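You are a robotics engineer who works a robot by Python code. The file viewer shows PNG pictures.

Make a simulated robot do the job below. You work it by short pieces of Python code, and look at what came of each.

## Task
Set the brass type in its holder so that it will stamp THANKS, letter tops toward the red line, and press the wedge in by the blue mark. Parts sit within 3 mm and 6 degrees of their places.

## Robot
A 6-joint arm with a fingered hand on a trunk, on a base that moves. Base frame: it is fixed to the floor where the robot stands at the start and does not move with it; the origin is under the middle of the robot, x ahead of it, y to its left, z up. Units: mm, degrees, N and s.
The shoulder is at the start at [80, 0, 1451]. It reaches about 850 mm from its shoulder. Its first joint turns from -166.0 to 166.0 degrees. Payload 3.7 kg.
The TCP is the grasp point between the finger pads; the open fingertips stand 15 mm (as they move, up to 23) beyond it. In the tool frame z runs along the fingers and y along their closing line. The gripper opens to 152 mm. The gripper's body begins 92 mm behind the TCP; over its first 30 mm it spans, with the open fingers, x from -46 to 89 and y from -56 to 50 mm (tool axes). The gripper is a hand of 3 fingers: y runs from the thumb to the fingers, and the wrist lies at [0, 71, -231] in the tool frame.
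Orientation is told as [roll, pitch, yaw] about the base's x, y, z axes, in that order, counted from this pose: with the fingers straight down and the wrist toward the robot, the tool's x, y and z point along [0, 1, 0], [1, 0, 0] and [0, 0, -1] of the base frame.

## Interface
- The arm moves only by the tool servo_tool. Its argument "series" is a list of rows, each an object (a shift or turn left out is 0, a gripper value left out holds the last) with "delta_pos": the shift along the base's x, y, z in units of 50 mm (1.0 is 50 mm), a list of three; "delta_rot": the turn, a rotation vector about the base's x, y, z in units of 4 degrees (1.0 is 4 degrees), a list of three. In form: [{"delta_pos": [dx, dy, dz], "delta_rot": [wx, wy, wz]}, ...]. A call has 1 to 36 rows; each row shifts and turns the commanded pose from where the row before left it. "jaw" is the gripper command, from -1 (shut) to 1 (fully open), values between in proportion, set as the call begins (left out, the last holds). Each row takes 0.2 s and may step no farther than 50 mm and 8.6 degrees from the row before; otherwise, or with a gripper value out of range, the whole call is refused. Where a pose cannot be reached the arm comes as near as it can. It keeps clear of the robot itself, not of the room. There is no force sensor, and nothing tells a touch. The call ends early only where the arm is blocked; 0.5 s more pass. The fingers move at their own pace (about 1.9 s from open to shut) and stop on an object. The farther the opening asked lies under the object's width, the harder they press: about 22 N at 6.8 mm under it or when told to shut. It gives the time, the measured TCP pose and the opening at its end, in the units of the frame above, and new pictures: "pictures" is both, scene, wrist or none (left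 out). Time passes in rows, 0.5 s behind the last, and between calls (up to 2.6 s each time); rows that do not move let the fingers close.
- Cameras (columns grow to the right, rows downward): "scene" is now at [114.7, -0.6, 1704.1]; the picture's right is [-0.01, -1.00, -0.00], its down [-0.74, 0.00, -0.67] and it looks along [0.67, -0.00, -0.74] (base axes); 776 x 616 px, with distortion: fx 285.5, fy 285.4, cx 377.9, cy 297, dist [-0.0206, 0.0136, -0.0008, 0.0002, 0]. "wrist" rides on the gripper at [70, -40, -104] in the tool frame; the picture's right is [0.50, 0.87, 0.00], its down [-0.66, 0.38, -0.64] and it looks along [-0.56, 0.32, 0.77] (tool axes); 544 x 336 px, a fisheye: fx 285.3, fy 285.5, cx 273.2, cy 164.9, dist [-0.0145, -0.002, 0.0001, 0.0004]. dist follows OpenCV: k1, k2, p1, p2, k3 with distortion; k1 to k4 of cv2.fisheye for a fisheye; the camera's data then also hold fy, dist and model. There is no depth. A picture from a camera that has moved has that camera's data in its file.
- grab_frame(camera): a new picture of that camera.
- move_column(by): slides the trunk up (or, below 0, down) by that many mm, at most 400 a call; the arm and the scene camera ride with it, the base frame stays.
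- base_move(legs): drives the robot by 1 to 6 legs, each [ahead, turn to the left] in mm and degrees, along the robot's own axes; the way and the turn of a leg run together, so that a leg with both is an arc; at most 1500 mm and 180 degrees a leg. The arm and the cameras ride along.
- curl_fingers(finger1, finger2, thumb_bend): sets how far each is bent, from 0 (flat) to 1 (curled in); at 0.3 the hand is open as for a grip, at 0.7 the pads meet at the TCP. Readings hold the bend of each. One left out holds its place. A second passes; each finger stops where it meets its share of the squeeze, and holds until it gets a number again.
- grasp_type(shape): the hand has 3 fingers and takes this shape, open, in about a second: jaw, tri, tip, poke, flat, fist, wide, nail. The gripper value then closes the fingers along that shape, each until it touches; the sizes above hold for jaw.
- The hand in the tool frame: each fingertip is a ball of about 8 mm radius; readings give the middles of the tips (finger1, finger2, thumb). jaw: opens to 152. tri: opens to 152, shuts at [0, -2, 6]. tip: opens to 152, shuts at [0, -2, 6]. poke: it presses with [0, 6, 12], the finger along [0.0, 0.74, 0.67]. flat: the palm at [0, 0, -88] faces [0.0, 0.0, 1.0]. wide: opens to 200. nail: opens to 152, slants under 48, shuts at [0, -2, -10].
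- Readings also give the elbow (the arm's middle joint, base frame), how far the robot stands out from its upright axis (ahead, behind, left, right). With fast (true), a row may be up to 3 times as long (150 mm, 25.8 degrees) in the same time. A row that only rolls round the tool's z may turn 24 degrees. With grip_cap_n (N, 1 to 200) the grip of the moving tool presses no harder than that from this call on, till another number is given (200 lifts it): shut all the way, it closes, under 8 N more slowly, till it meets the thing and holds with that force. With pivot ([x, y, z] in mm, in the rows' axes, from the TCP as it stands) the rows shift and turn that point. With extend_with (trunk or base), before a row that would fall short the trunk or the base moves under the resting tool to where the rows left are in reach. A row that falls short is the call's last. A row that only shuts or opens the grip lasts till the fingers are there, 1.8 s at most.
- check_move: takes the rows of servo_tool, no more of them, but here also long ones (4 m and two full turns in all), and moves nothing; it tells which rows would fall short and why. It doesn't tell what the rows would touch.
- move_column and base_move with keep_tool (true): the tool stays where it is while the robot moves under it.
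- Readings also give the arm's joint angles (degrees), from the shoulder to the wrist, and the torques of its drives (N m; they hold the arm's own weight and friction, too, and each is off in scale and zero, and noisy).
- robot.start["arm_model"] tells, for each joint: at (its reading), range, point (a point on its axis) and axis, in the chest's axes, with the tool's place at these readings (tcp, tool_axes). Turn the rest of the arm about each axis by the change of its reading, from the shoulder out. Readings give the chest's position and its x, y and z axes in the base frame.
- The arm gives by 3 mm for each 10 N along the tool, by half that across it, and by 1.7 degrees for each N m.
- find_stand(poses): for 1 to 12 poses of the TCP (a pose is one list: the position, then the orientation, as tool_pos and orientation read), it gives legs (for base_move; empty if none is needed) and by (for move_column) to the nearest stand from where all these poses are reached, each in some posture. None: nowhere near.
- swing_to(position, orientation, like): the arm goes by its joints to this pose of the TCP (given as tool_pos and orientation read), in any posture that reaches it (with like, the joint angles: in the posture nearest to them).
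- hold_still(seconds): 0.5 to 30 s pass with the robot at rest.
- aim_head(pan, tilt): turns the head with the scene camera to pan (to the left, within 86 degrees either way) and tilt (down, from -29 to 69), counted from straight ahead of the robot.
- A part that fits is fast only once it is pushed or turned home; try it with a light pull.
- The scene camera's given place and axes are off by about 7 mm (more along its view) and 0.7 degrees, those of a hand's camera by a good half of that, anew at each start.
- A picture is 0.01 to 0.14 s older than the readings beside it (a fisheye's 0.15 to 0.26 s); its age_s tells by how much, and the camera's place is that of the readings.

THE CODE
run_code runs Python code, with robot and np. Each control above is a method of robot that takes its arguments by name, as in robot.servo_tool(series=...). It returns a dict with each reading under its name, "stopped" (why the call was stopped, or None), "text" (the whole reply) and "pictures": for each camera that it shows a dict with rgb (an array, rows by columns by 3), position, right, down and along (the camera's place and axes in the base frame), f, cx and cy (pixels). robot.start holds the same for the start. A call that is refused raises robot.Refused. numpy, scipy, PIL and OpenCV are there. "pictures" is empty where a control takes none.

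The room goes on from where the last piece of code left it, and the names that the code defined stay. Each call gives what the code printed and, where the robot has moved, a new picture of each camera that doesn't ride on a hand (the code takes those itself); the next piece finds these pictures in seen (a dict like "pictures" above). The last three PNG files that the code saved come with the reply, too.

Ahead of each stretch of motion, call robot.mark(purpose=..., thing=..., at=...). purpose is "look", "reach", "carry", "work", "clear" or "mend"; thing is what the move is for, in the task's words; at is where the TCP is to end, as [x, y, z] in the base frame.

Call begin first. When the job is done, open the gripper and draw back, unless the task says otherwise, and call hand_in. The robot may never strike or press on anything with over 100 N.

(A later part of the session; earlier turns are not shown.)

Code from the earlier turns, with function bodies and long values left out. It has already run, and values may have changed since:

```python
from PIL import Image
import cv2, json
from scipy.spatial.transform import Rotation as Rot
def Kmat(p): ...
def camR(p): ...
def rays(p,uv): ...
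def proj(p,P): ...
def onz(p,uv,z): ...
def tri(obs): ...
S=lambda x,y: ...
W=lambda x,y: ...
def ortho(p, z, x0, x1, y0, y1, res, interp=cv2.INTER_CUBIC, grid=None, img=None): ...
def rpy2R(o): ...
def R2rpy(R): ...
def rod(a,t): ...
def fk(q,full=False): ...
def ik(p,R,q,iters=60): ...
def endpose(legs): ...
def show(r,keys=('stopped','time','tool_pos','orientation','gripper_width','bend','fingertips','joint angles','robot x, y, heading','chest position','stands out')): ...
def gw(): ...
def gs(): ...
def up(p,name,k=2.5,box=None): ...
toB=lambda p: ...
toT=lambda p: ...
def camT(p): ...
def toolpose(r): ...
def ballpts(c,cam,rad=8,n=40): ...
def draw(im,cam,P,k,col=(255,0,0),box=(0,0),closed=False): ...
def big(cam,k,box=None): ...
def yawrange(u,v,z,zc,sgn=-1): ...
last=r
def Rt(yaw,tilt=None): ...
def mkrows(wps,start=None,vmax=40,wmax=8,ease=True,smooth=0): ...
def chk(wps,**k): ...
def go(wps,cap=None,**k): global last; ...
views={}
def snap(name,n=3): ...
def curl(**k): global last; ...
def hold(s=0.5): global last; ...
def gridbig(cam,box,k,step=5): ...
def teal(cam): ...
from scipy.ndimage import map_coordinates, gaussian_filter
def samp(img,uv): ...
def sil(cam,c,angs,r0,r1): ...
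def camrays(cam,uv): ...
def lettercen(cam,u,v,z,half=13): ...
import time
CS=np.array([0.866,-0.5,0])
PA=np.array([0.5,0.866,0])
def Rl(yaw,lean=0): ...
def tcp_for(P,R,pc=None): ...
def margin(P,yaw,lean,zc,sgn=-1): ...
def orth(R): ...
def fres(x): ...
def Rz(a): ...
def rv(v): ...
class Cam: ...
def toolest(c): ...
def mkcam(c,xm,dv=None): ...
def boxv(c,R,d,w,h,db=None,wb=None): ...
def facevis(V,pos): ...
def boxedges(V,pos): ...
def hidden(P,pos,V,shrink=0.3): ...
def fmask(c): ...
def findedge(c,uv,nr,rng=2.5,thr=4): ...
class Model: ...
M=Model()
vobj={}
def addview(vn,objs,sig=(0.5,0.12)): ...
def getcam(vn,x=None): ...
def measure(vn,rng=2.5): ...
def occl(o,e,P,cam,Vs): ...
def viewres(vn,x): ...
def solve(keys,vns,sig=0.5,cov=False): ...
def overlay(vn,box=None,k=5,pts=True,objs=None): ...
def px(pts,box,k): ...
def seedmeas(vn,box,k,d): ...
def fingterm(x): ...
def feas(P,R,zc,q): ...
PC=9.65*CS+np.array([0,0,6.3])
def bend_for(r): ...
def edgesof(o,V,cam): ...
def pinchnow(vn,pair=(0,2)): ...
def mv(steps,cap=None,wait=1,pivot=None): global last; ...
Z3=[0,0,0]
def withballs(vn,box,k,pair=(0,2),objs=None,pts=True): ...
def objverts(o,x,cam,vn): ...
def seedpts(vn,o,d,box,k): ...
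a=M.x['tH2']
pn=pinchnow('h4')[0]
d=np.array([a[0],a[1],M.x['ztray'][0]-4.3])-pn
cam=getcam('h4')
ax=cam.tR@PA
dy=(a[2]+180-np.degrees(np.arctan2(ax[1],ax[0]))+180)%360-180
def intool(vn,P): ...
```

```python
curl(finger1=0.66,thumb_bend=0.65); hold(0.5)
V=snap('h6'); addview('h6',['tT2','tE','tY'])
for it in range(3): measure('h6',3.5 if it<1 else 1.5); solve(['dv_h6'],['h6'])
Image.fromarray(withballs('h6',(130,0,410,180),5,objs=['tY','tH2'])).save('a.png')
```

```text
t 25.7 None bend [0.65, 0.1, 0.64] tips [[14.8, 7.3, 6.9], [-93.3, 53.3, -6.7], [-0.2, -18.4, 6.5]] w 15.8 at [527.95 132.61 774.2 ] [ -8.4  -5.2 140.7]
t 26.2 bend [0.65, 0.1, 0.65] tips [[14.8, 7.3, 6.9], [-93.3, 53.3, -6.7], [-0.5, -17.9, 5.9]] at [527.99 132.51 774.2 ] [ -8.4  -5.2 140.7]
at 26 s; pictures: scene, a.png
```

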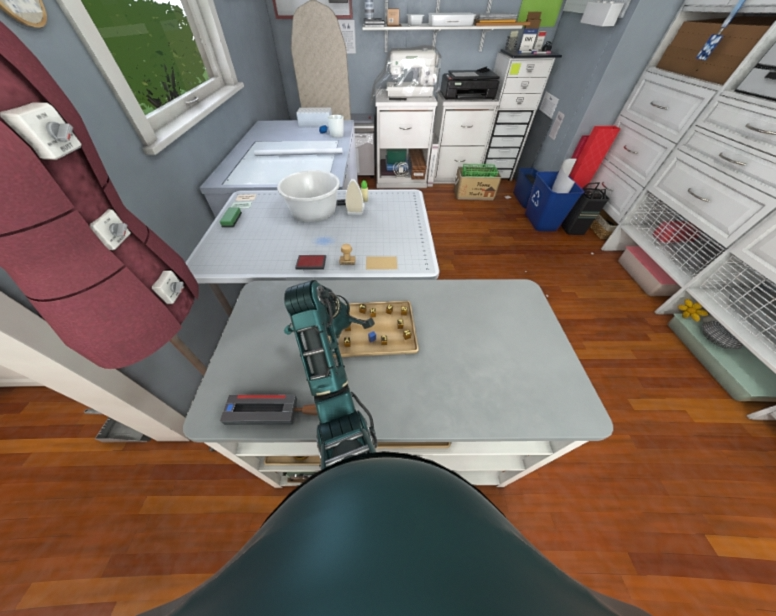

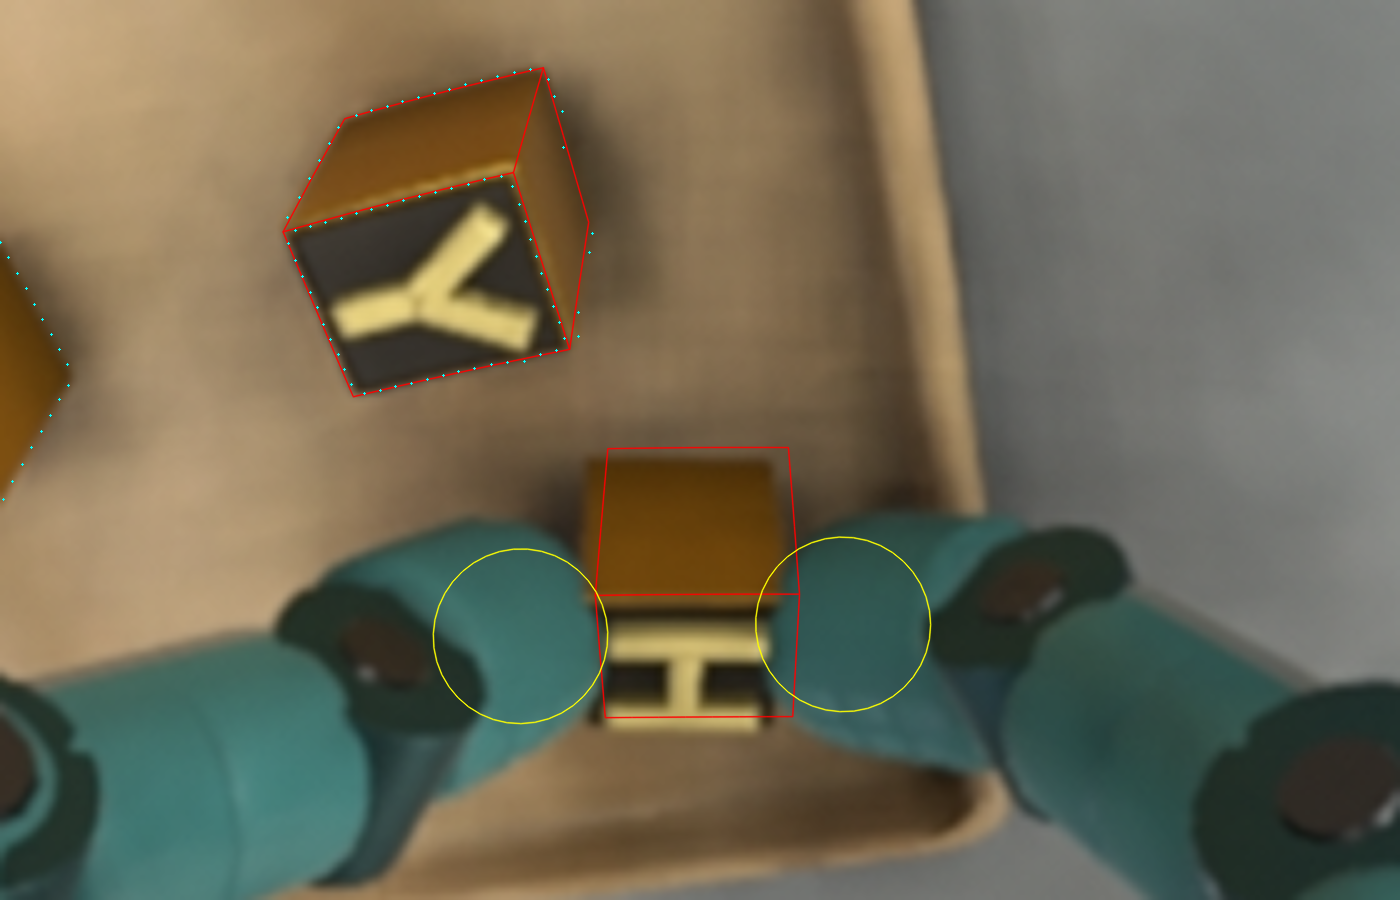

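```python
robot.mark(purpose='carry',thing='type H',at=toB([366,262,785]).tolist())
mv([([0,0,8],Z3,1),([0,0,24],Z3,2)],wait=3)
V=snap('h7'); addview('h7',['tE','tY'])
def addheld(o,vn,topc,yaw):
    cam=getcam(vn); M.add(o,np.r_[(np.array(topc)-cam.tp)@cam.tR,0,0,0],[2,2,2,6,6,6]); M.x['_R'+o]=(cam.tR.T@Rz(yaw)).ravel()
def heldpose(o,vn):
    cam=getcam(vn); a=M.x[o]; R=cam.tR@rv(a[3:6])@M.x['_R'+o].reshape(3,3); return cam.tp+cam.tR@a[:3],R
a=M.x['tH2']; addheld('gH','h6',[a[0]+1.3,a[1]+1.3,M.x['ztray'][0]],a[2])
vobj['h7'].append('gH')
for it in range(4): measure('h7',3 if it<2 else 1.5); solve(['dv_h7','gH'],['h7'],cov=it==3)
P,R=heldpose('gH','h7'); print(P,Rot.from_matrix(R).as_euler('xyz',degrees=True))
Image.fromarray(withballs('h7',(130,0,410,180),5)).save('a.png')
```

```text
t 27.4 None at [526.73 131.65 806.1 ] [ -8.5  -5.2 140.7] moved [-1.26 -0.87 31.9 ] tips [[14.8, 7.3, 6.9], [-93.3, 53.3, -6.7], [-0.5, -17.9, 5.9]] tq [1.47, 17.46, 0.67, 5.63, -0.47, 0.22, 0.17]
dv_h7 [-0.4   0.29 -0.31  0.06  0.01 -0.02] +- [0.13 0.13 0.25 0.11 0.1  0.08]
gH [ 6.34 -4.6   1.78  1.06 -0.88  2.27] +- [0.28 0.2  0.47 0.95 0.63 0.94]
rms {'h7': 0.38}
[526.13 123.5  802.61] [  0.18  -1.   -11.96]
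at 27 s; pictures: scene, a.png
```

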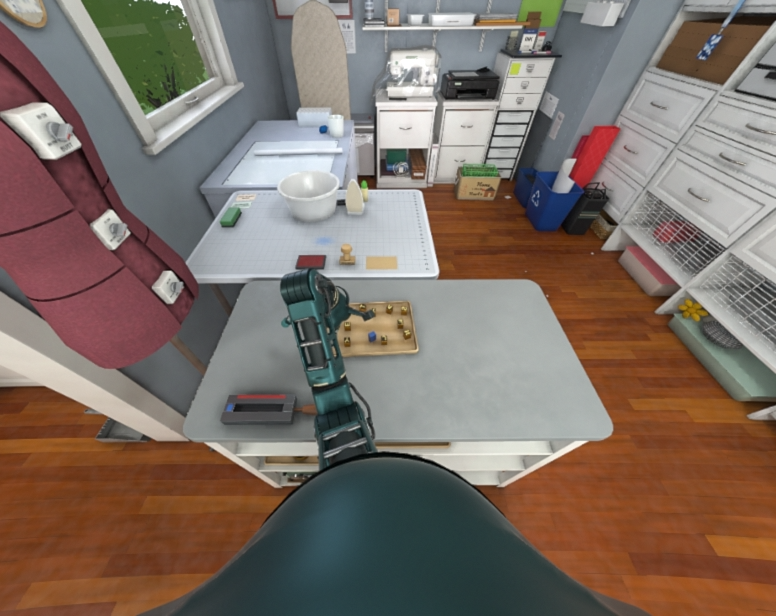

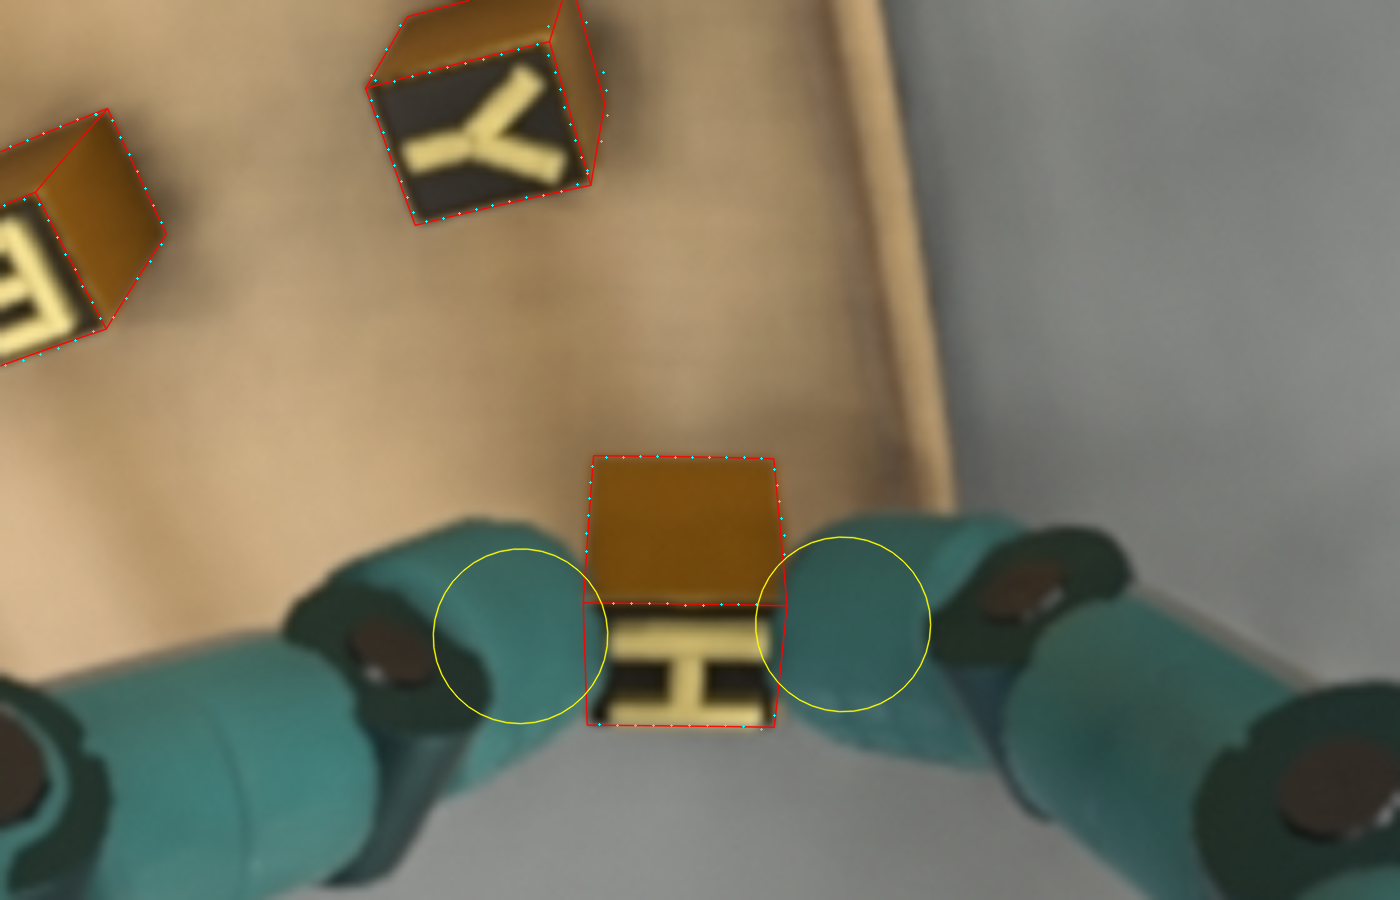

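```python
def col(by,**k):
    global last
    last=robot.move_column(by=by,**k); p,R=toolpose(last); print('t',last['time'],last['stopped'],'at',p,'chest',last['chest position'])
col(85)
Rp=Rl(152.5,10)
wp=[(tcp_for([420,200,850],Rp),Rl(149,10)),(tcp_for([368,243,818],Rp),Rp,30)]
chk(wp); go(wp); hold(0.7)
V=snap('p1'); up(V,'a.png')
```

```text
t 29.0 None at [525.77 130.58 889.8 ] chest [272.2, -93.5, 1239.9]
7 rows: every row is in reach
fingertips at the last pose, as now bent (base frame): [[693.0, -9.0, 819.0], [746.0, 92.0, 853.0], [721.0, -19.0, 820.0]]
t 31.1 at [367.61 251.34 825.4 ] [ -9.   -5.1 153.2] err [-0.02 -0.06 -0.48] [ 0.34 -0.04  0.29] q [-46.9, 12.9, 0.0, 118.0, -33.3, -108.9, -119.7]
t 31.8 bend [0.65, 0.1, 0.65] tips [[14.8, 7.3, 6.9], [-93.3, 53.3, -6.7], [-0.5, -17.9, 5.9]] at [367.6  251.12 825.6 ] [ -9.1  -5.1 153.1]
at 32 s; pictures: scene, a.png
```

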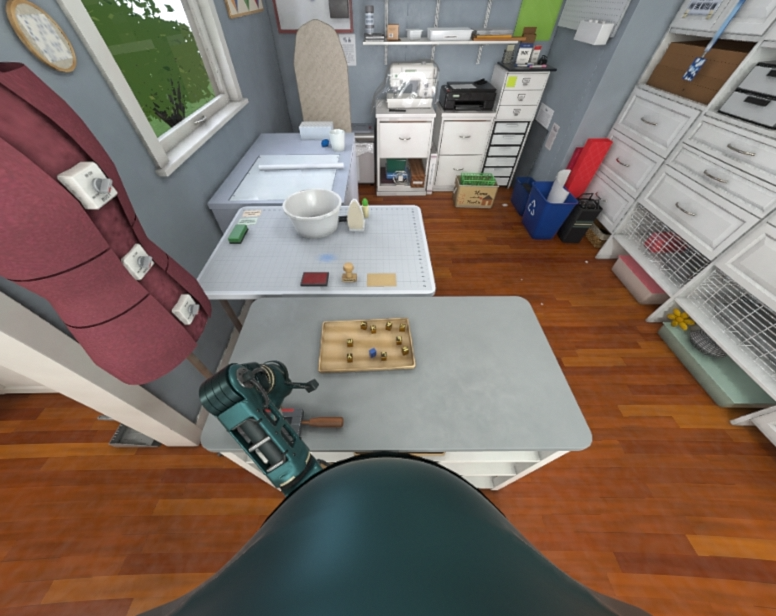

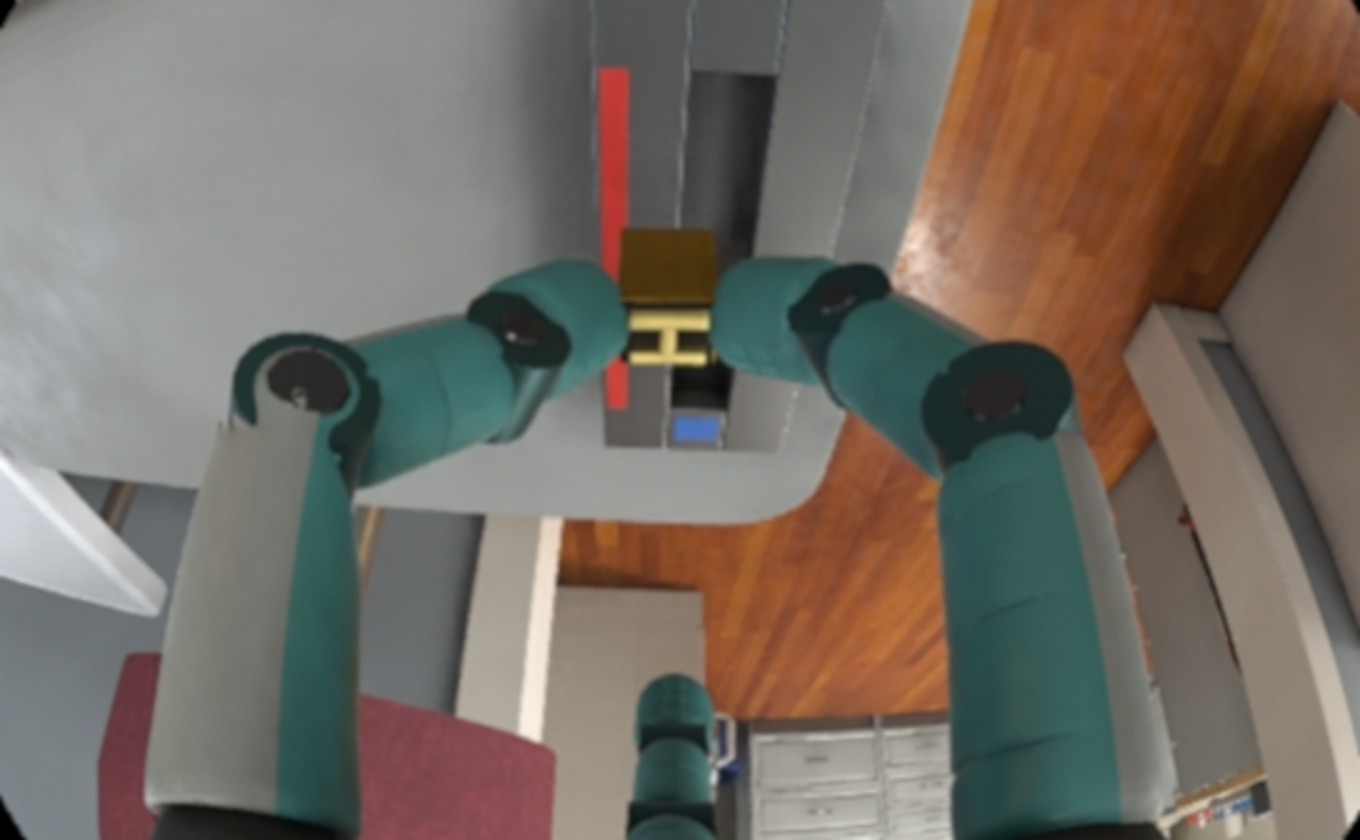

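```python
addview('p1',['gH'])
def enh(im,g=0.6): return (255*(im/255.)**g).astype(np.uint8)
Image.fromarray(enh(gridbig(views['p1'],(220,0,370,190),6))).save('a.png')
Image.fromarray(enh(gridbig(views['h1'],(440,110,544,245),8))).save('b.png')
print(tri([(getcam('p1').d(),W(692,71)),(getcam('h1').d(),W(1235,421))]),tri([(getcam('p1').d(),W(777,76)),(getcam('h1').d(),W(1268,416))]),tri([(getcam('p1').d(),W(629,69)),(getcam('h1').d(),W(1202,428))]))
```

```text
(array([365.66, 215.19, 773.01]), [array([ 0.69, -0.71]), array([-0.38,  0.49])]) (array([348.49, 216.1 , 772.4 ]), [array([-0.65,  0.6 ]), array([ 0.36, -0.41])]) (array([379.01, 215.9 , 772.38]), [array([ 0.06, -0.06]), array([-0.03,  0.05])])
at 32 s; pictures: a.png, b.png
```

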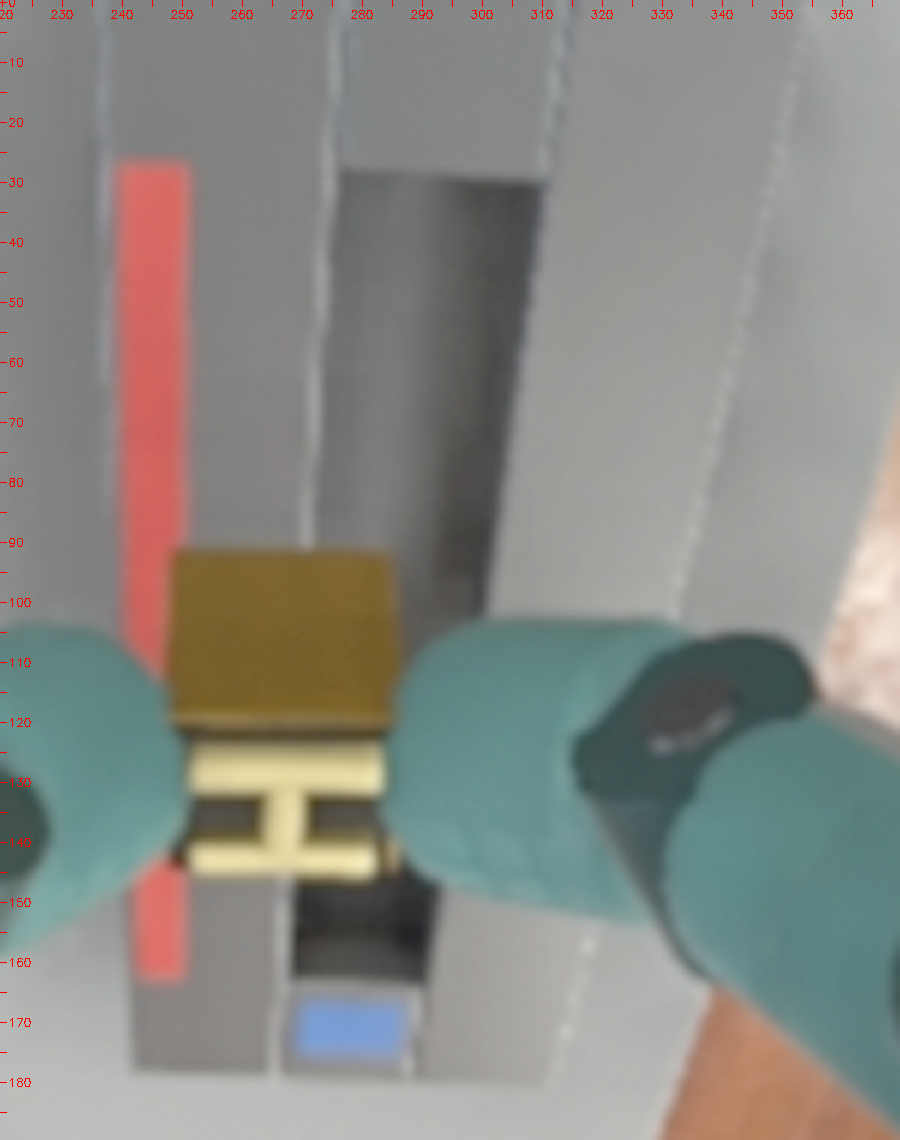

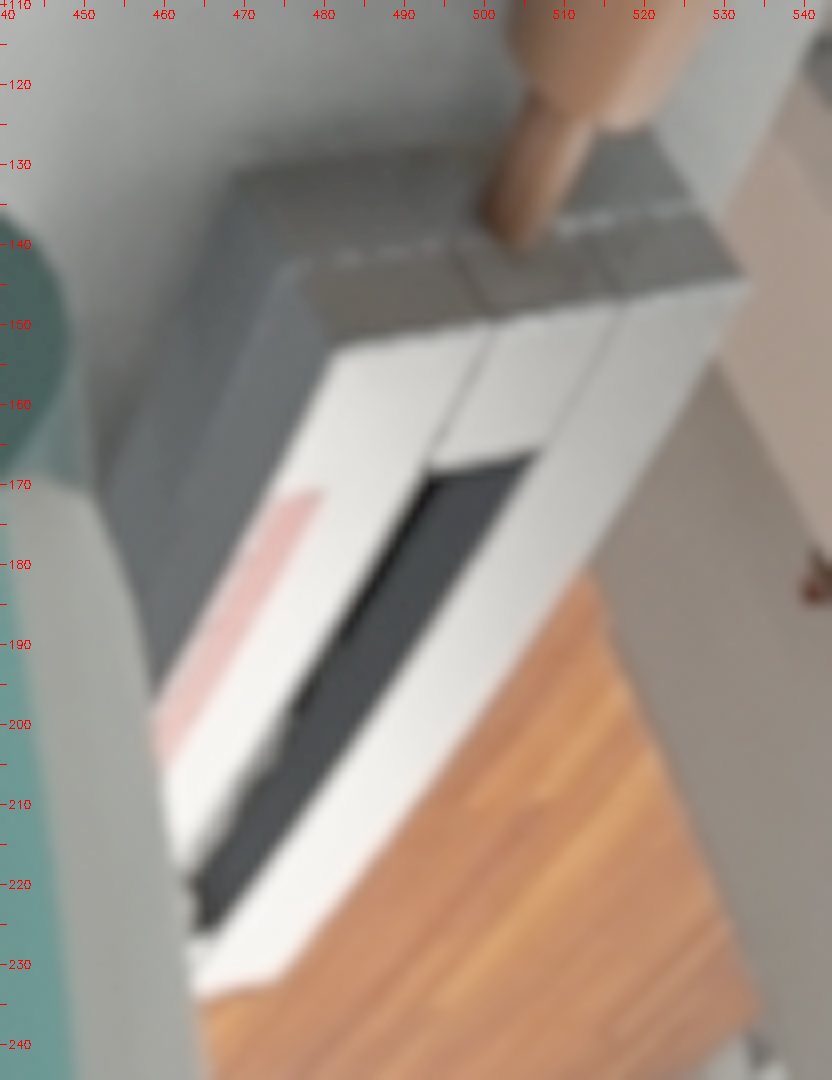

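```python
c=getcam('p1').d()
im=enh(ortho(c,772.5,320,395,190,350,0.12,grid=10)); Image.fromarray(im).save('a.png')
import matplotlib; matplotlib.use('Agg'); import matplotlib.pyplot as plt
fig,axs=plt.subplots(2,1,figsize=(13,9))
f=c['rgb'].astype(float)
us=np.arange(320,395,0.1)
for v in (205,212,222,240,258,316,323,335):
    pr=np.mean([samp(f,proj(c,np.c_[us,np.full_like(us,v+dv),np.full_like(us,772.5)]))[:,1] for dv in np.linspace(-2,2,9)],0); axs[0].plot(us,pr,label=str(v))
axs[0].legend(); axs[0].grid(); axs[0].set_xticks(np.arange(320,396,2))
vs=np.arange(200,350,0.1)
for u in (352,357,362,382):
    pr=samp(f,proj(c,np.c_[np.full_like(vs,u),vs,np.full_like(vs,772.5)]))[:,1]; axs[1].plot(vs,pr,label=str(u))
axs[1].legend(); axs[1].grid(); axs[1].set_xticks(np.arange(200,351,5)); plt.tight_layout(); plt.savefig('b.png'); plt.close()
```

```text
Traceback (most recent call last):
  File "code37", line 4, in <module>
    import matplotlib; matplotlib.use('Agg'); import matplotlib.pyplot as plt
    ^^^^^^^^^^^^^^^^^
ModuleNotFoundError: No module named 'matplotlib'
at 32 s; pictures: a.png
```

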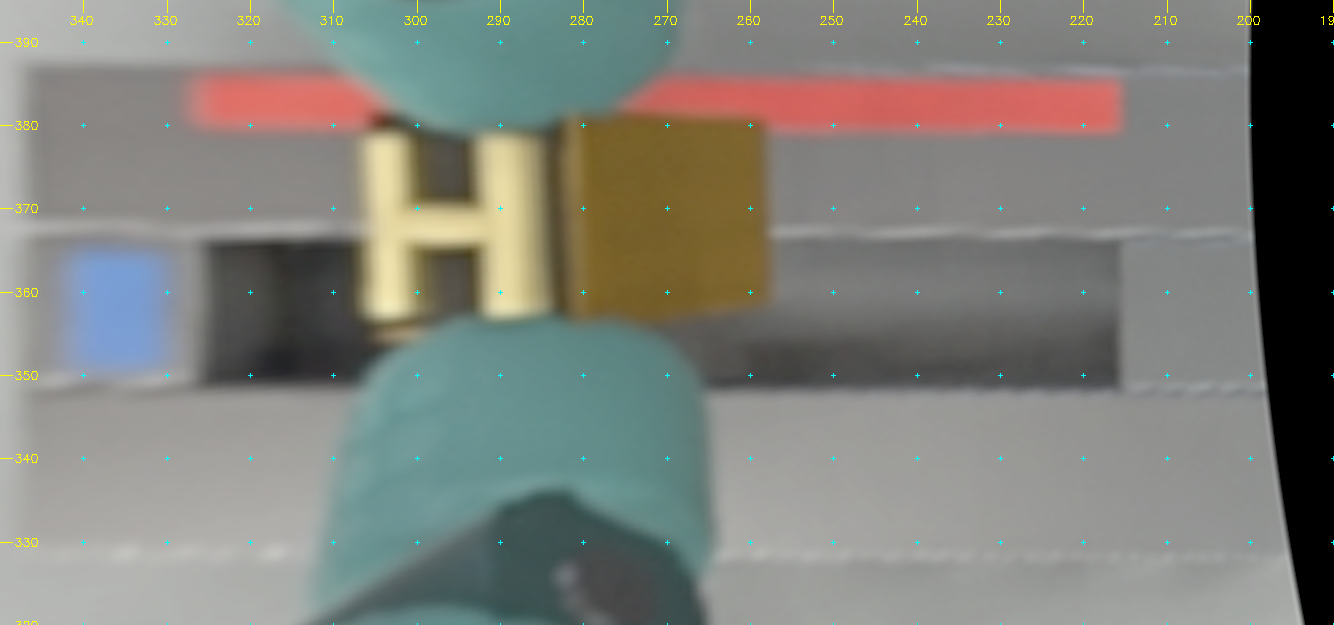

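```python
M.add('hold',[357.4,215.6,772.5,-0.25],[5,5,5,3])
#            L     a    rx0  rx1  ry0  ry1   by0   by1   bw  ow   oy0  oy1
M.add('hd',[110.5,9.1,21.7,28.4,-0.2,111,114.1,126.4,7.6,29.3,-20,131.5],2)
HE=[(0,1),(1,2),(2,3),(3,0),(4,5),(5,6),(6,7),(7,4),(8,9),(9,10),(10,11),(11,8),(12,13),(13,14),(14,15),(15,12)]
def holdR(x=None): x=x or M.x; return x['hold'][:3],Rz(x['hold'][3])
def holdverts(x):
    L,a,rx0,rx1,ry0,ry1,by0,by1,bw,ow,oy0,oy1=x['hd']
    rect=lambda x0,x1,y0,y1,z:[[x0,y0,z],[x1,y0,z],[x1,y1,z],[x0,y1,z]]
    V=np.array(rect(-a,a,0,L,0)+rect(rx0,rx1,ry0,ry1,0.2)+rect(-bw,bw,by0,by1,0.2)+rect(-ow,ow,oy0,oy1,0))
    p,R=holdR(x); return p+V@R.T
_objverts2=objverts
def objverts(o,x,cam,vn):
    if o=='hold': return holdverts(x)
    if o[0]=='s': a=x[o]; p,R=holdR(x); return boxv(p+R@[a[0],a[1],x['zs'][0]],R@Rz(a[2]),*x['dims'])   # set in the slot
    return _objverts2(o,x,cam,vn)
_edgesof2=edgesof
def edgesof(o,V,cam):
    if o=='hold': return HE
    return _edgesof2(o,V,cam)
vobj['p1']=['gH','hold']; vobj['h1']=['tT2','tE','tY','tH','tK','hold']; vobj['h2']=['tT2','tE','tY','tH']
# hide the picture's parts taken by the pale finger shells too
def fmask(c):
    if 'fm2' not in c:
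        f=gaussian_filter(c['rgb'].astype(float),(0.7,0.7,0)); m=(f[...,1]>f[...,0]*1.18+3)&(f[...,1]>f[...,2]*0.88)
        m=cv2.morphologyEx(m.astype(np.uint8),cv2.MORPH_OPEN,np.ones((3,3),np.uint8)); m=cv2.morphologyEx(m,cv2.MORPH_CLOSE,np.ones((15,15),np.uint8))
        m2=cv2.dilate(m,np.ones((5,5),np.uint8)); m3=cv2.dilate(m,np.ones((5,35),np.uint8)); m2[165:]=m3[165:]
        c['fm2']=m2>0
    return c['fm2']
for it in range(3):
    measure('p1',2.5 if it==0 else 1.5); measure('h1',2.5 if it==0 else 1.5); solve(['hold','hd','gH'],['p1','h1','h7'])
extra=[fingterm]
BAv=['v0','v1c','h1','h2','h4','h5','h7','p1']
def allkeys(vns):
    ks=['mount','fing','dims','ztray','hold','hd']+['dv_'+v for v in vns]
    for v in vns:
        for o in vobj[v]:
            if o not in ks: ks.append(o)
            if o[0]=='s' and 'zs' not in ks: ks.append('zs')
    return ks
t0=time.time()
for vn in BAv: measure(vn,1.5)
solve(allkeys(BAv),BAv,cov=True); print(time.time()-t0)
Image.fromarray(enh(overlay('p1',(220,0,370,190),6))).save('a.png'); Image.fromarray(enh(overlay('h1',(440,110,544,245),8))).save('b.png')
```

```text
mount [-0.32  2.36  2.32 -0.34 -0.64 -0.2 ] +- [0.71 0.48 1.05 0.07 0.1  0.09]
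fing [10.84  2.71  5.55  6.31  1.22] +- [0.3  0.92 1.05 0.55 1.09]
dims [17.33 15.09 21.41] +- [0.07 0.06 0.1 ]
ztray [769.67] +- [1.01]
hold [357.5  216.1  771.62  -0.1 ] +- [0.5  1.13 1.15 0.15]
hd [110.71   9.1   22.05  28.24   0.04 111.77 115.01 126.62   7.13  29.91 -23.07 132.71] +- [0.57 0.09 0.16 0.17 0.24 0.65 0.61 0.67 0.26 0.15 0.42 0.65]
dv_v0 [-0.2  -0.36 -0.44 -0.07  0.01  0.04] +- [0.38 0.42 0.39 0.1  0.1  0.09]
dv_v1c [ 0.38 -0.11 -0.28  0.02 -0.03 -0.04] +- [0.34 0.29 0.33 0.11 0.11 0.08]
dv_h1 [-0.24 -0.13  1.11 -0.01 -0.03  0.02] +- [0.22 0.22 0.23 0.09 0.08 0.06]
dv_h2 [ 0.55  0.17 -0.34  0.04 -0.03  0.02] +- [0.22 0.22 0.24 0.09 0.08 0.07]
dv_h4 [ 0.    0.31  0.25  0.04 -0.02  0.02] +- [0.22 0.22 0.24 0.09 0.08 0.07]
dv_h5 [-0.49  0.04 -0.14  0.11  0.06 -0.  ] +- [0.22 0.22 0.25 0.09 0.08 0.07]
dv_h7 [-0.21  0.09 -0.27  0.05  0.   -0.02] +- [0.24 0.24 0.31 0.11 0.1  0.09]
dv_p1 [ 0.22 -0.03  0.08 -0.03 -0.03  0.04] +- [0.44 0.44 0.44 0.11 0.12 0.11]
tT [619.98 108.69  68.78] +- [0.36 0.82 0.81]
tE [590.25  86.28  92.45] +- [0.33 0.81 0.27]
tY [538.44  83.85 182.03] +- [0.29 0.81 0.23]
tH [530.16 122.35 -12.9 ] +- [0.3  0.81 0.38]
tK [640.08  14.89 187.69] +- [0.4  0.87 0.84]
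tA [652.2  -35.   150.61] +- [0.46 0.92 1.25]
tJ [543.02 -16.05 183.26] +- [0.4  0.89 1.24]
tF [597.87 -63.69   1.06] +- [0.47 0.95 1.3 ]
tS [646.25 -76.91  84.42] +- [0.51 0.98 1.66]
tN [560.67 -80.12 108.91] +- [0.49 0.99 1.96]
wedge [550.98  16.34 120.82 778.11  17.43  13.32  18.5   11.    35.  ] +- [ 0.45  0.89  0.88  1.2   0.21  0.2   5.    5.   10.  ]
tT2 [654.15  45.22  71.36] +- [0.51 0.85 0.5 ]
tH2 [525.81 124.22  -9.46] +- [0.31 0.81 0.41]
gH [ 6.44 -4.49  1.67  1.25 -1.    2.3 ] +- [0.67 0.42 1.05 0.72 0.49 0.72]
rms {'v0': 0.43, 'v1c': 0.33, 'h1': 0.41, 'h2': 0.38, 'h4': 0.42, 'h5': 0.43, 'h7': 0.38, 'p1': 0.24}
20.124903917312622
at 32 s; pictures: a.png, b.png
```

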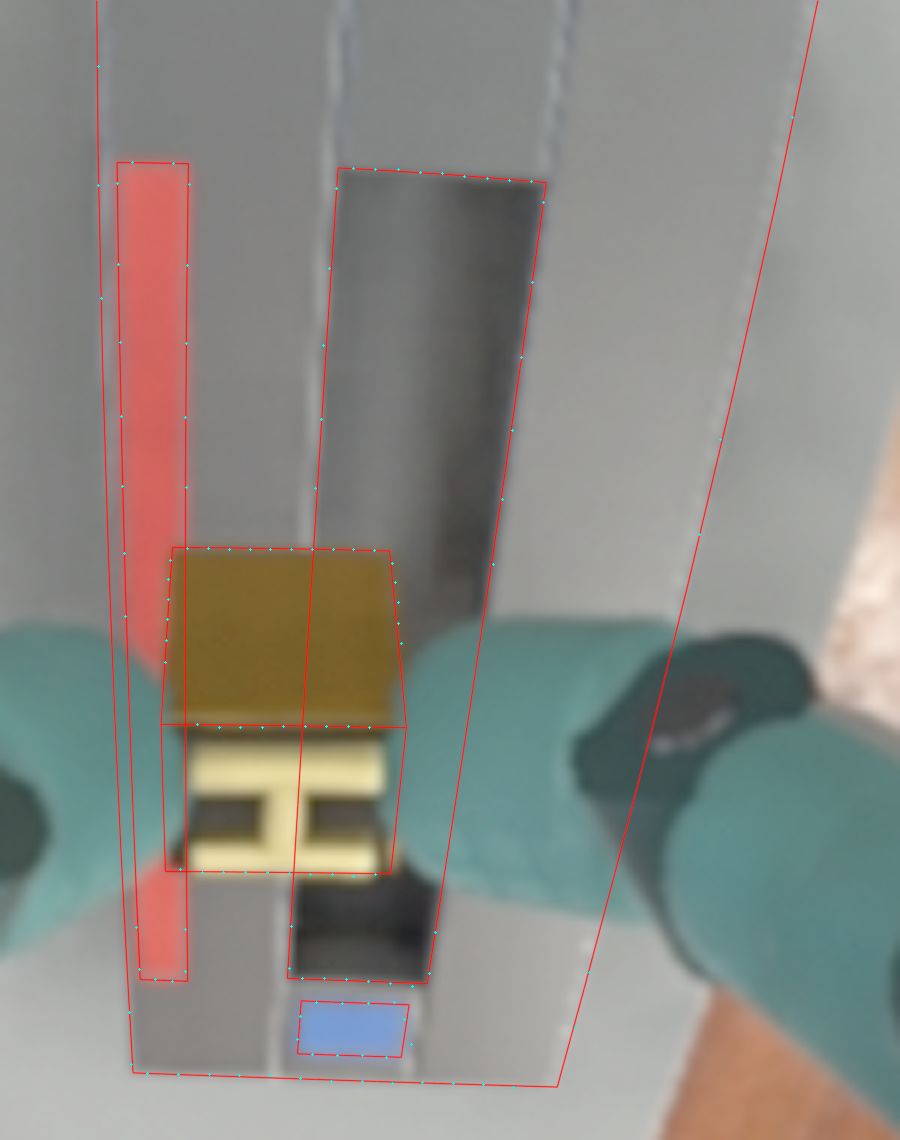

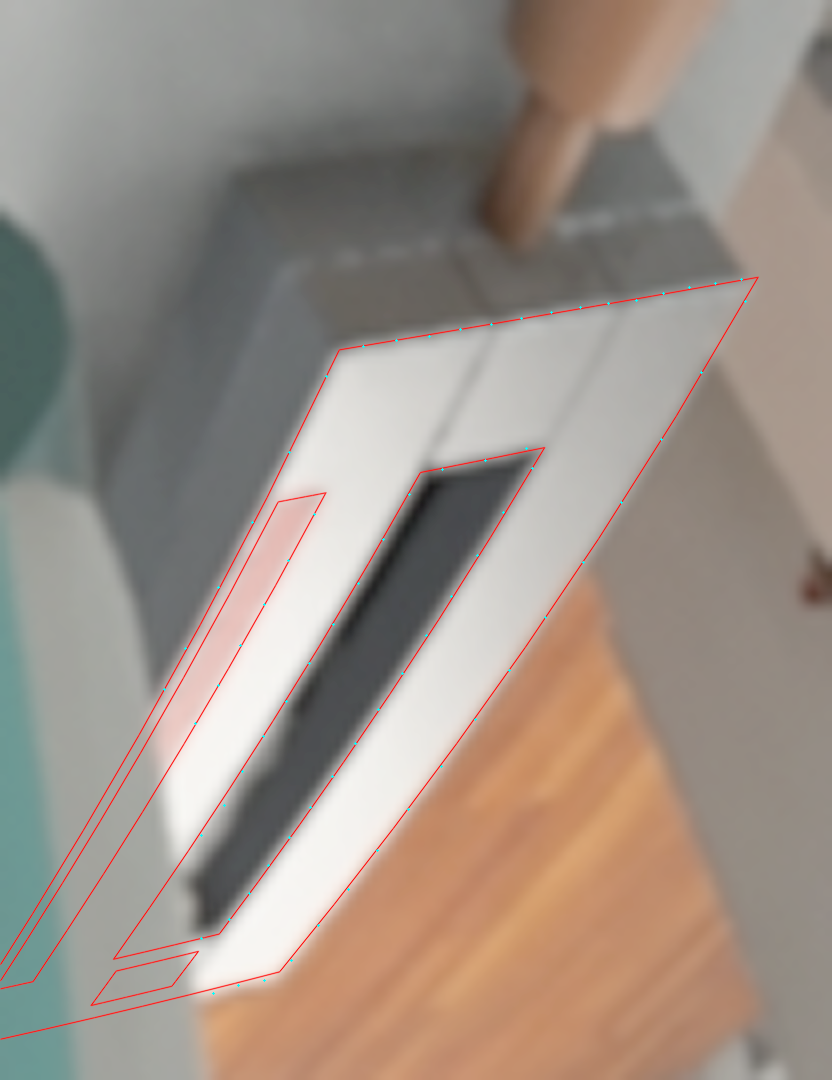

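```python
def relpose(o,vn,flip=0):
    """held part in the holder's frame: middle of its bottom, and the turn that would square it"""
    P,R=heldpose(o,vn); p,Rh=holdR(); h=M.x['dims'][2]
    B=P-R[:,2]*h; w=np.degrees(Rot.from_matrix(Rh@Rz(flip)@R.T).as_rotvec())
    return (B-p)@Rh,w,B
def aim(o,vn,target,flip=0,gain=(1,1,1)):
    b,w,B=relpose(o,vn,flip); p,Rh=holdR(); cam=getcam(vn)
    return Rh@(np.array(target)-b),w*gain,B-cam.tp
print(relpose('gH','p1'))
d,w,piv=aim('gH','p1',[0,26.5,4]); print(d,w,piv)
mv([([d[0],d[1],d[2]*0.6],w,3),([0,0,d[2]*0.4],Z3,2)],pivot=piv,wait=3)
def fitplace(vn,o,objs,keys=(),rng0=3.5):
    V=snap(vn); addview(vn,[o,'hold']+list(objs)); ex=list(extra); extra[:]=[]
    for it in range(4):
        measure(vn,rng0 if it<2 else 1.5); solve(['dv_'+vn]+([o] if it else [])+(list(keys) if it else []),[vn])
    extra[:]=ex
    print(vn,'rms',np.std(viewres(vn,M.x)).round(2),'dv',M.x['dv_'+vn],'held',M.x[o])
def anchor(o,sig=(0.7,0.7,0.4,1.5,1.5,1.5)): M.prior[o]=(M.x[o].copy(),np.array(sig,float))
anchor('gH')
fitplace('p2','gH',[]); print(relpose('gH','p2')[:2])
Image.fromarray(enh(overlay('p2',(190,20,350,230),5))).save('a.png'); Image.fromarray(enh(big(views['p2'],10,(225,60,315,150)))).save('b.png')
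```

```text
(array([12.49, 28.22, 29.71]), array([-0.52,  1.69, -0.46]), array([370.04, 244.31, 801.33]))
[-12.49  -1.7  -25.71] [-0.52  1.69 -0.46] [  1.66  -7.16 -24.44]
t 33.4 None at [355.64 249.58 800.3 ] [ -7.7  -6.1 152.5] moved [-11.96  -1.54 -25.3 ] tips [[14.8, 7.3, 6.9], [-93.3, 53.3, -6.7], [-0.5, -17.9, 5.9]] tq [1.9, 11.84, 0.21, 6.72, -0.66, 0.1, 0.14]
p2 rms 0.25 dv [ 0.5   0.04  0.12 -0.08 -0.01  0.01] held [ 6.59 -4.2   1.56  1.44 -0.72  1.48]
(array([-0.21, 25.96,  4.95]), array([ 0.47,  0.3 , -0.73]))
at 33 s; pictures: scene, a.png, b.png
```

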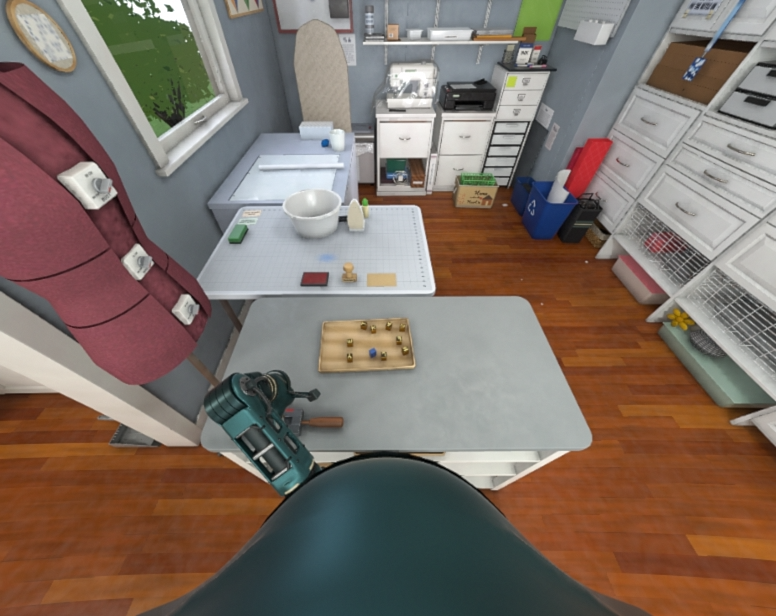

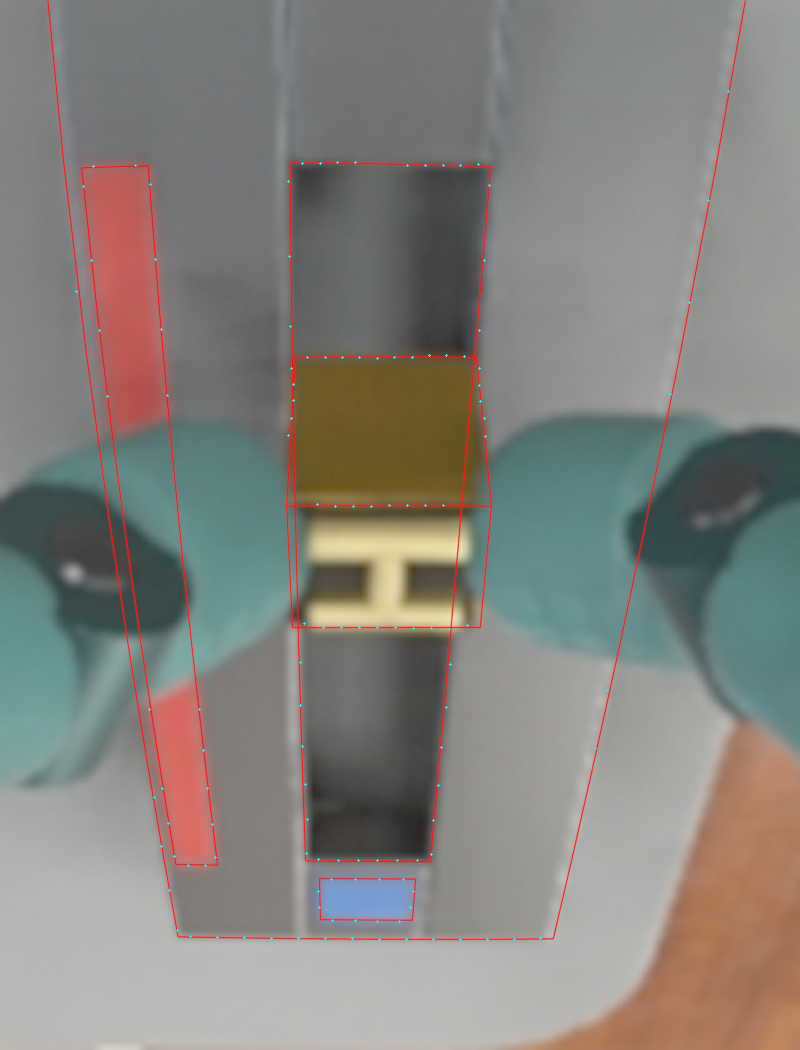

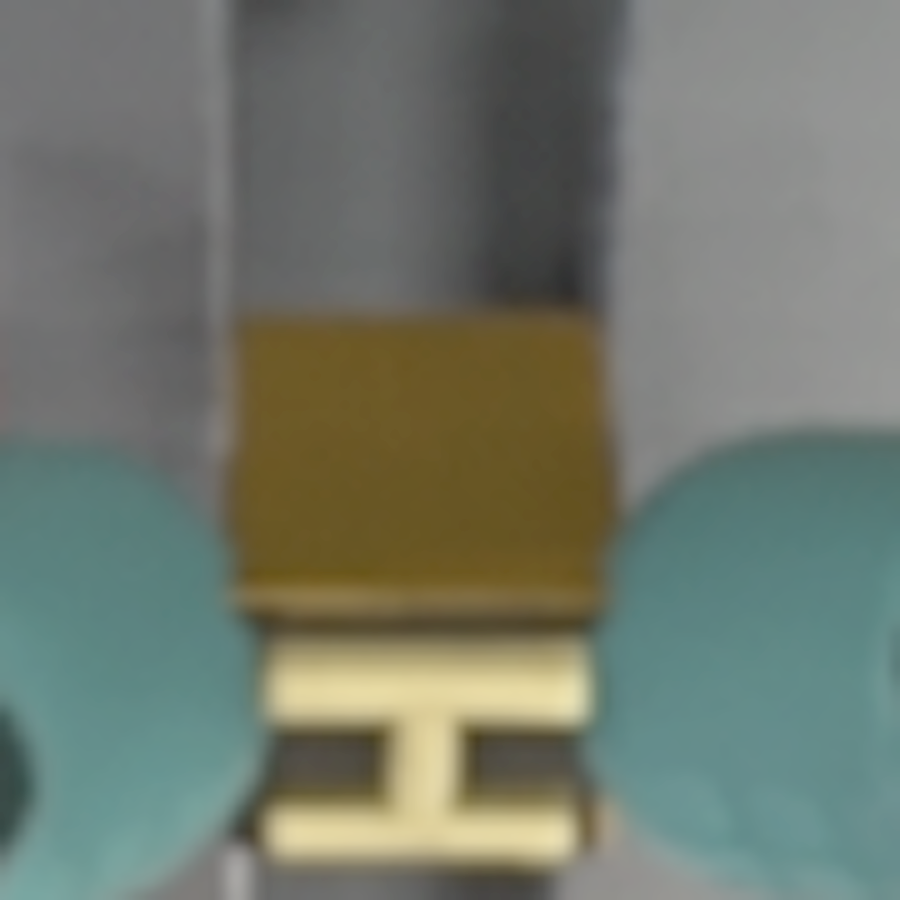

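```python
d,w,piv=aim('gH','p2',[0,26.3,-3],gain=(0,0.5,0.8)); print(d,w)
mv([([d[0],d[1],-2],w,1),([0,0,d[2]+2],Z3,3)],pivot=piv,wait=3)
anchor('gH'); fitplace('p3','gH',[]); print(relpose('gH','p3')[:2])
Image.fromarray(enh(overlay('p3',(190,20,350,230),5))).save('a.png'); Image.fromarray(enh(big(views['p3'],10,(225,60,315,150)))).save('b.png')
```

```text
[ 0.21  0.34 -7.95] [ 0.    0.15 -0.59]
t 34.9 None at [358.   250.16 793.  ] [ -7.5  -6.6 152. ] moved [ 2.36  0.58 -7.3 ] tips [[14.8, 7.3, 6.9], [-93.3, 53.3, -6.7], [-0.5, -17.9, 5.9]] tq [1.67, 11.83, 0.89, 6.14, -0.64, 0.11, 0.13]
p3 rms 0.28 dv [ 0.03 -0.38  0.77  0.03  0.    0.03] held [ 6.55 -4.37  1.46  0.9  -0.36  1.02]
(array([ 0.65, 26.48, -2.25]), array([ 0.39, -0.81, -0.85]))
at 35 s; pictures: scene, a.png, b.png
```

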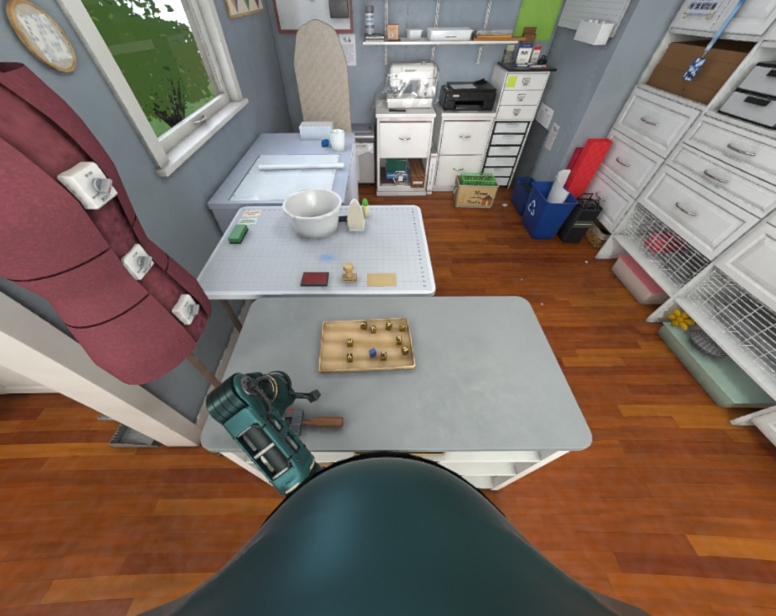

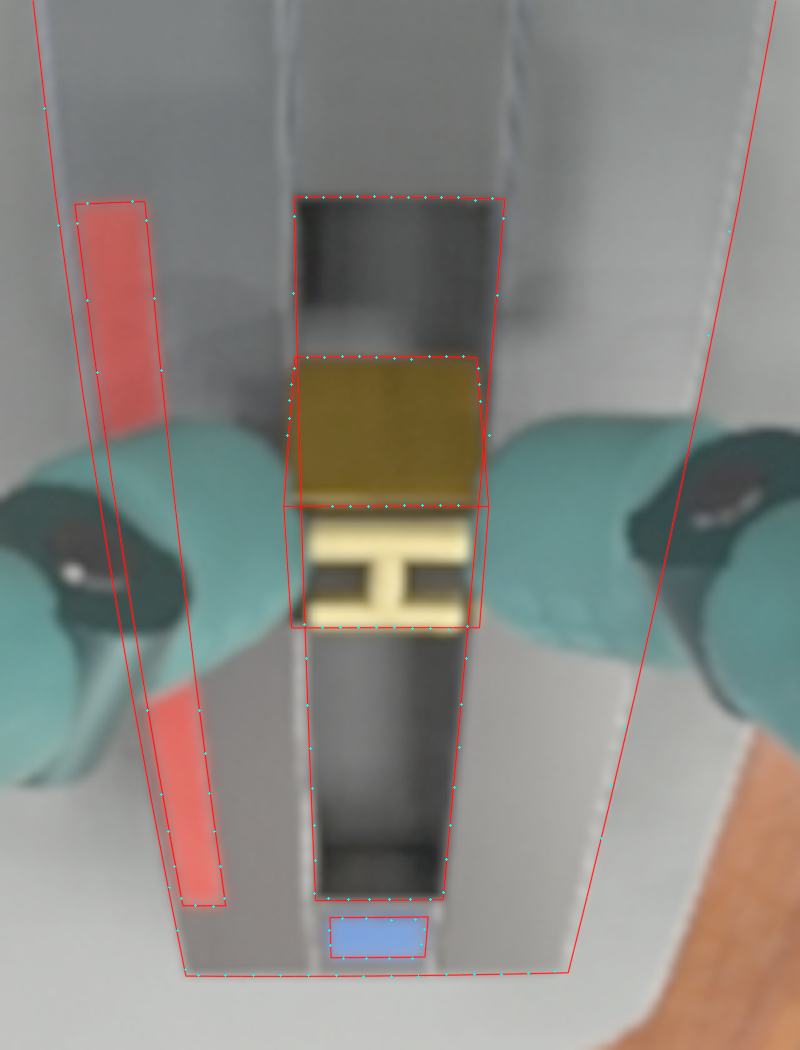

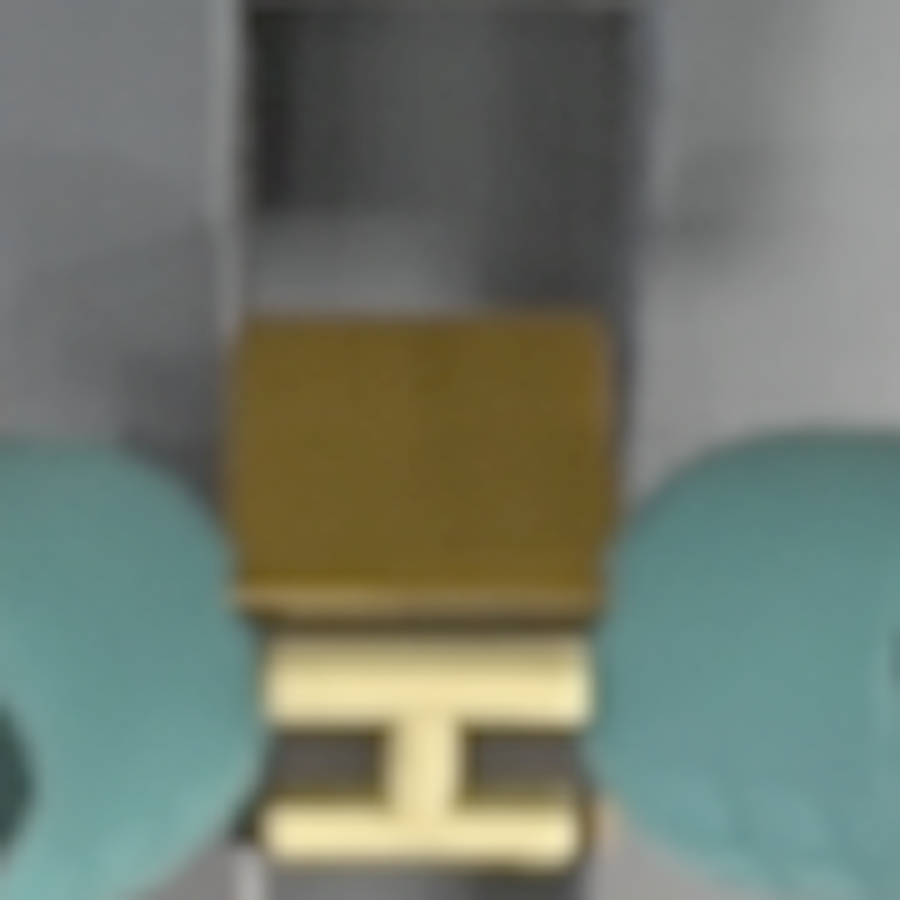

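```python
d,w,piv=aim('gH','p3',[0.1,26.3,-8.5],gain=(0,0,0)); print(d,w)
mv([([d[0],d[1],-1],w,1),([0,0,d[2]+1],Z3,3)],wait=3)
anchor('gH'); fitplace('p4','gH',[]); print(relpose('gH','p4')[:2])
Image.fromarray(enh(overlay('p4',(190,20,350,230),5))).save('a.png'); Image.fromarray(enh(big(views['p4'],10,(225,60,315,150)))).save('b.png')
```

```text
[-0.55 -0.18 -6.25] [ 0. -0. -0.]
t 36.4 None at [355.58 250.97 787.2 ] [ -7.5  -6.6 152. ] moved [-2.42  0.81 -5.8 ] tips [[14.8, 7.3, 6.9], [-93.3, 53.3, -6.7], [-0.5, -17.9, 5.9]] tq [1.59, 11.09, 0.34, 6.42, -0.47, -0.03, 0.14]
p4 rms 0.36 dv [ 0.41 -0.59  0.3  -0.03 -0.01  0.01] held [ 6.79 -4.12  1.31  0.23  0.35  0.31]
(array([-1.31, 26.46, -8.82]), array([ 0.7 , -1.54, -1.74]))
at 36 s; pictures: scene, a.png, b.png
```

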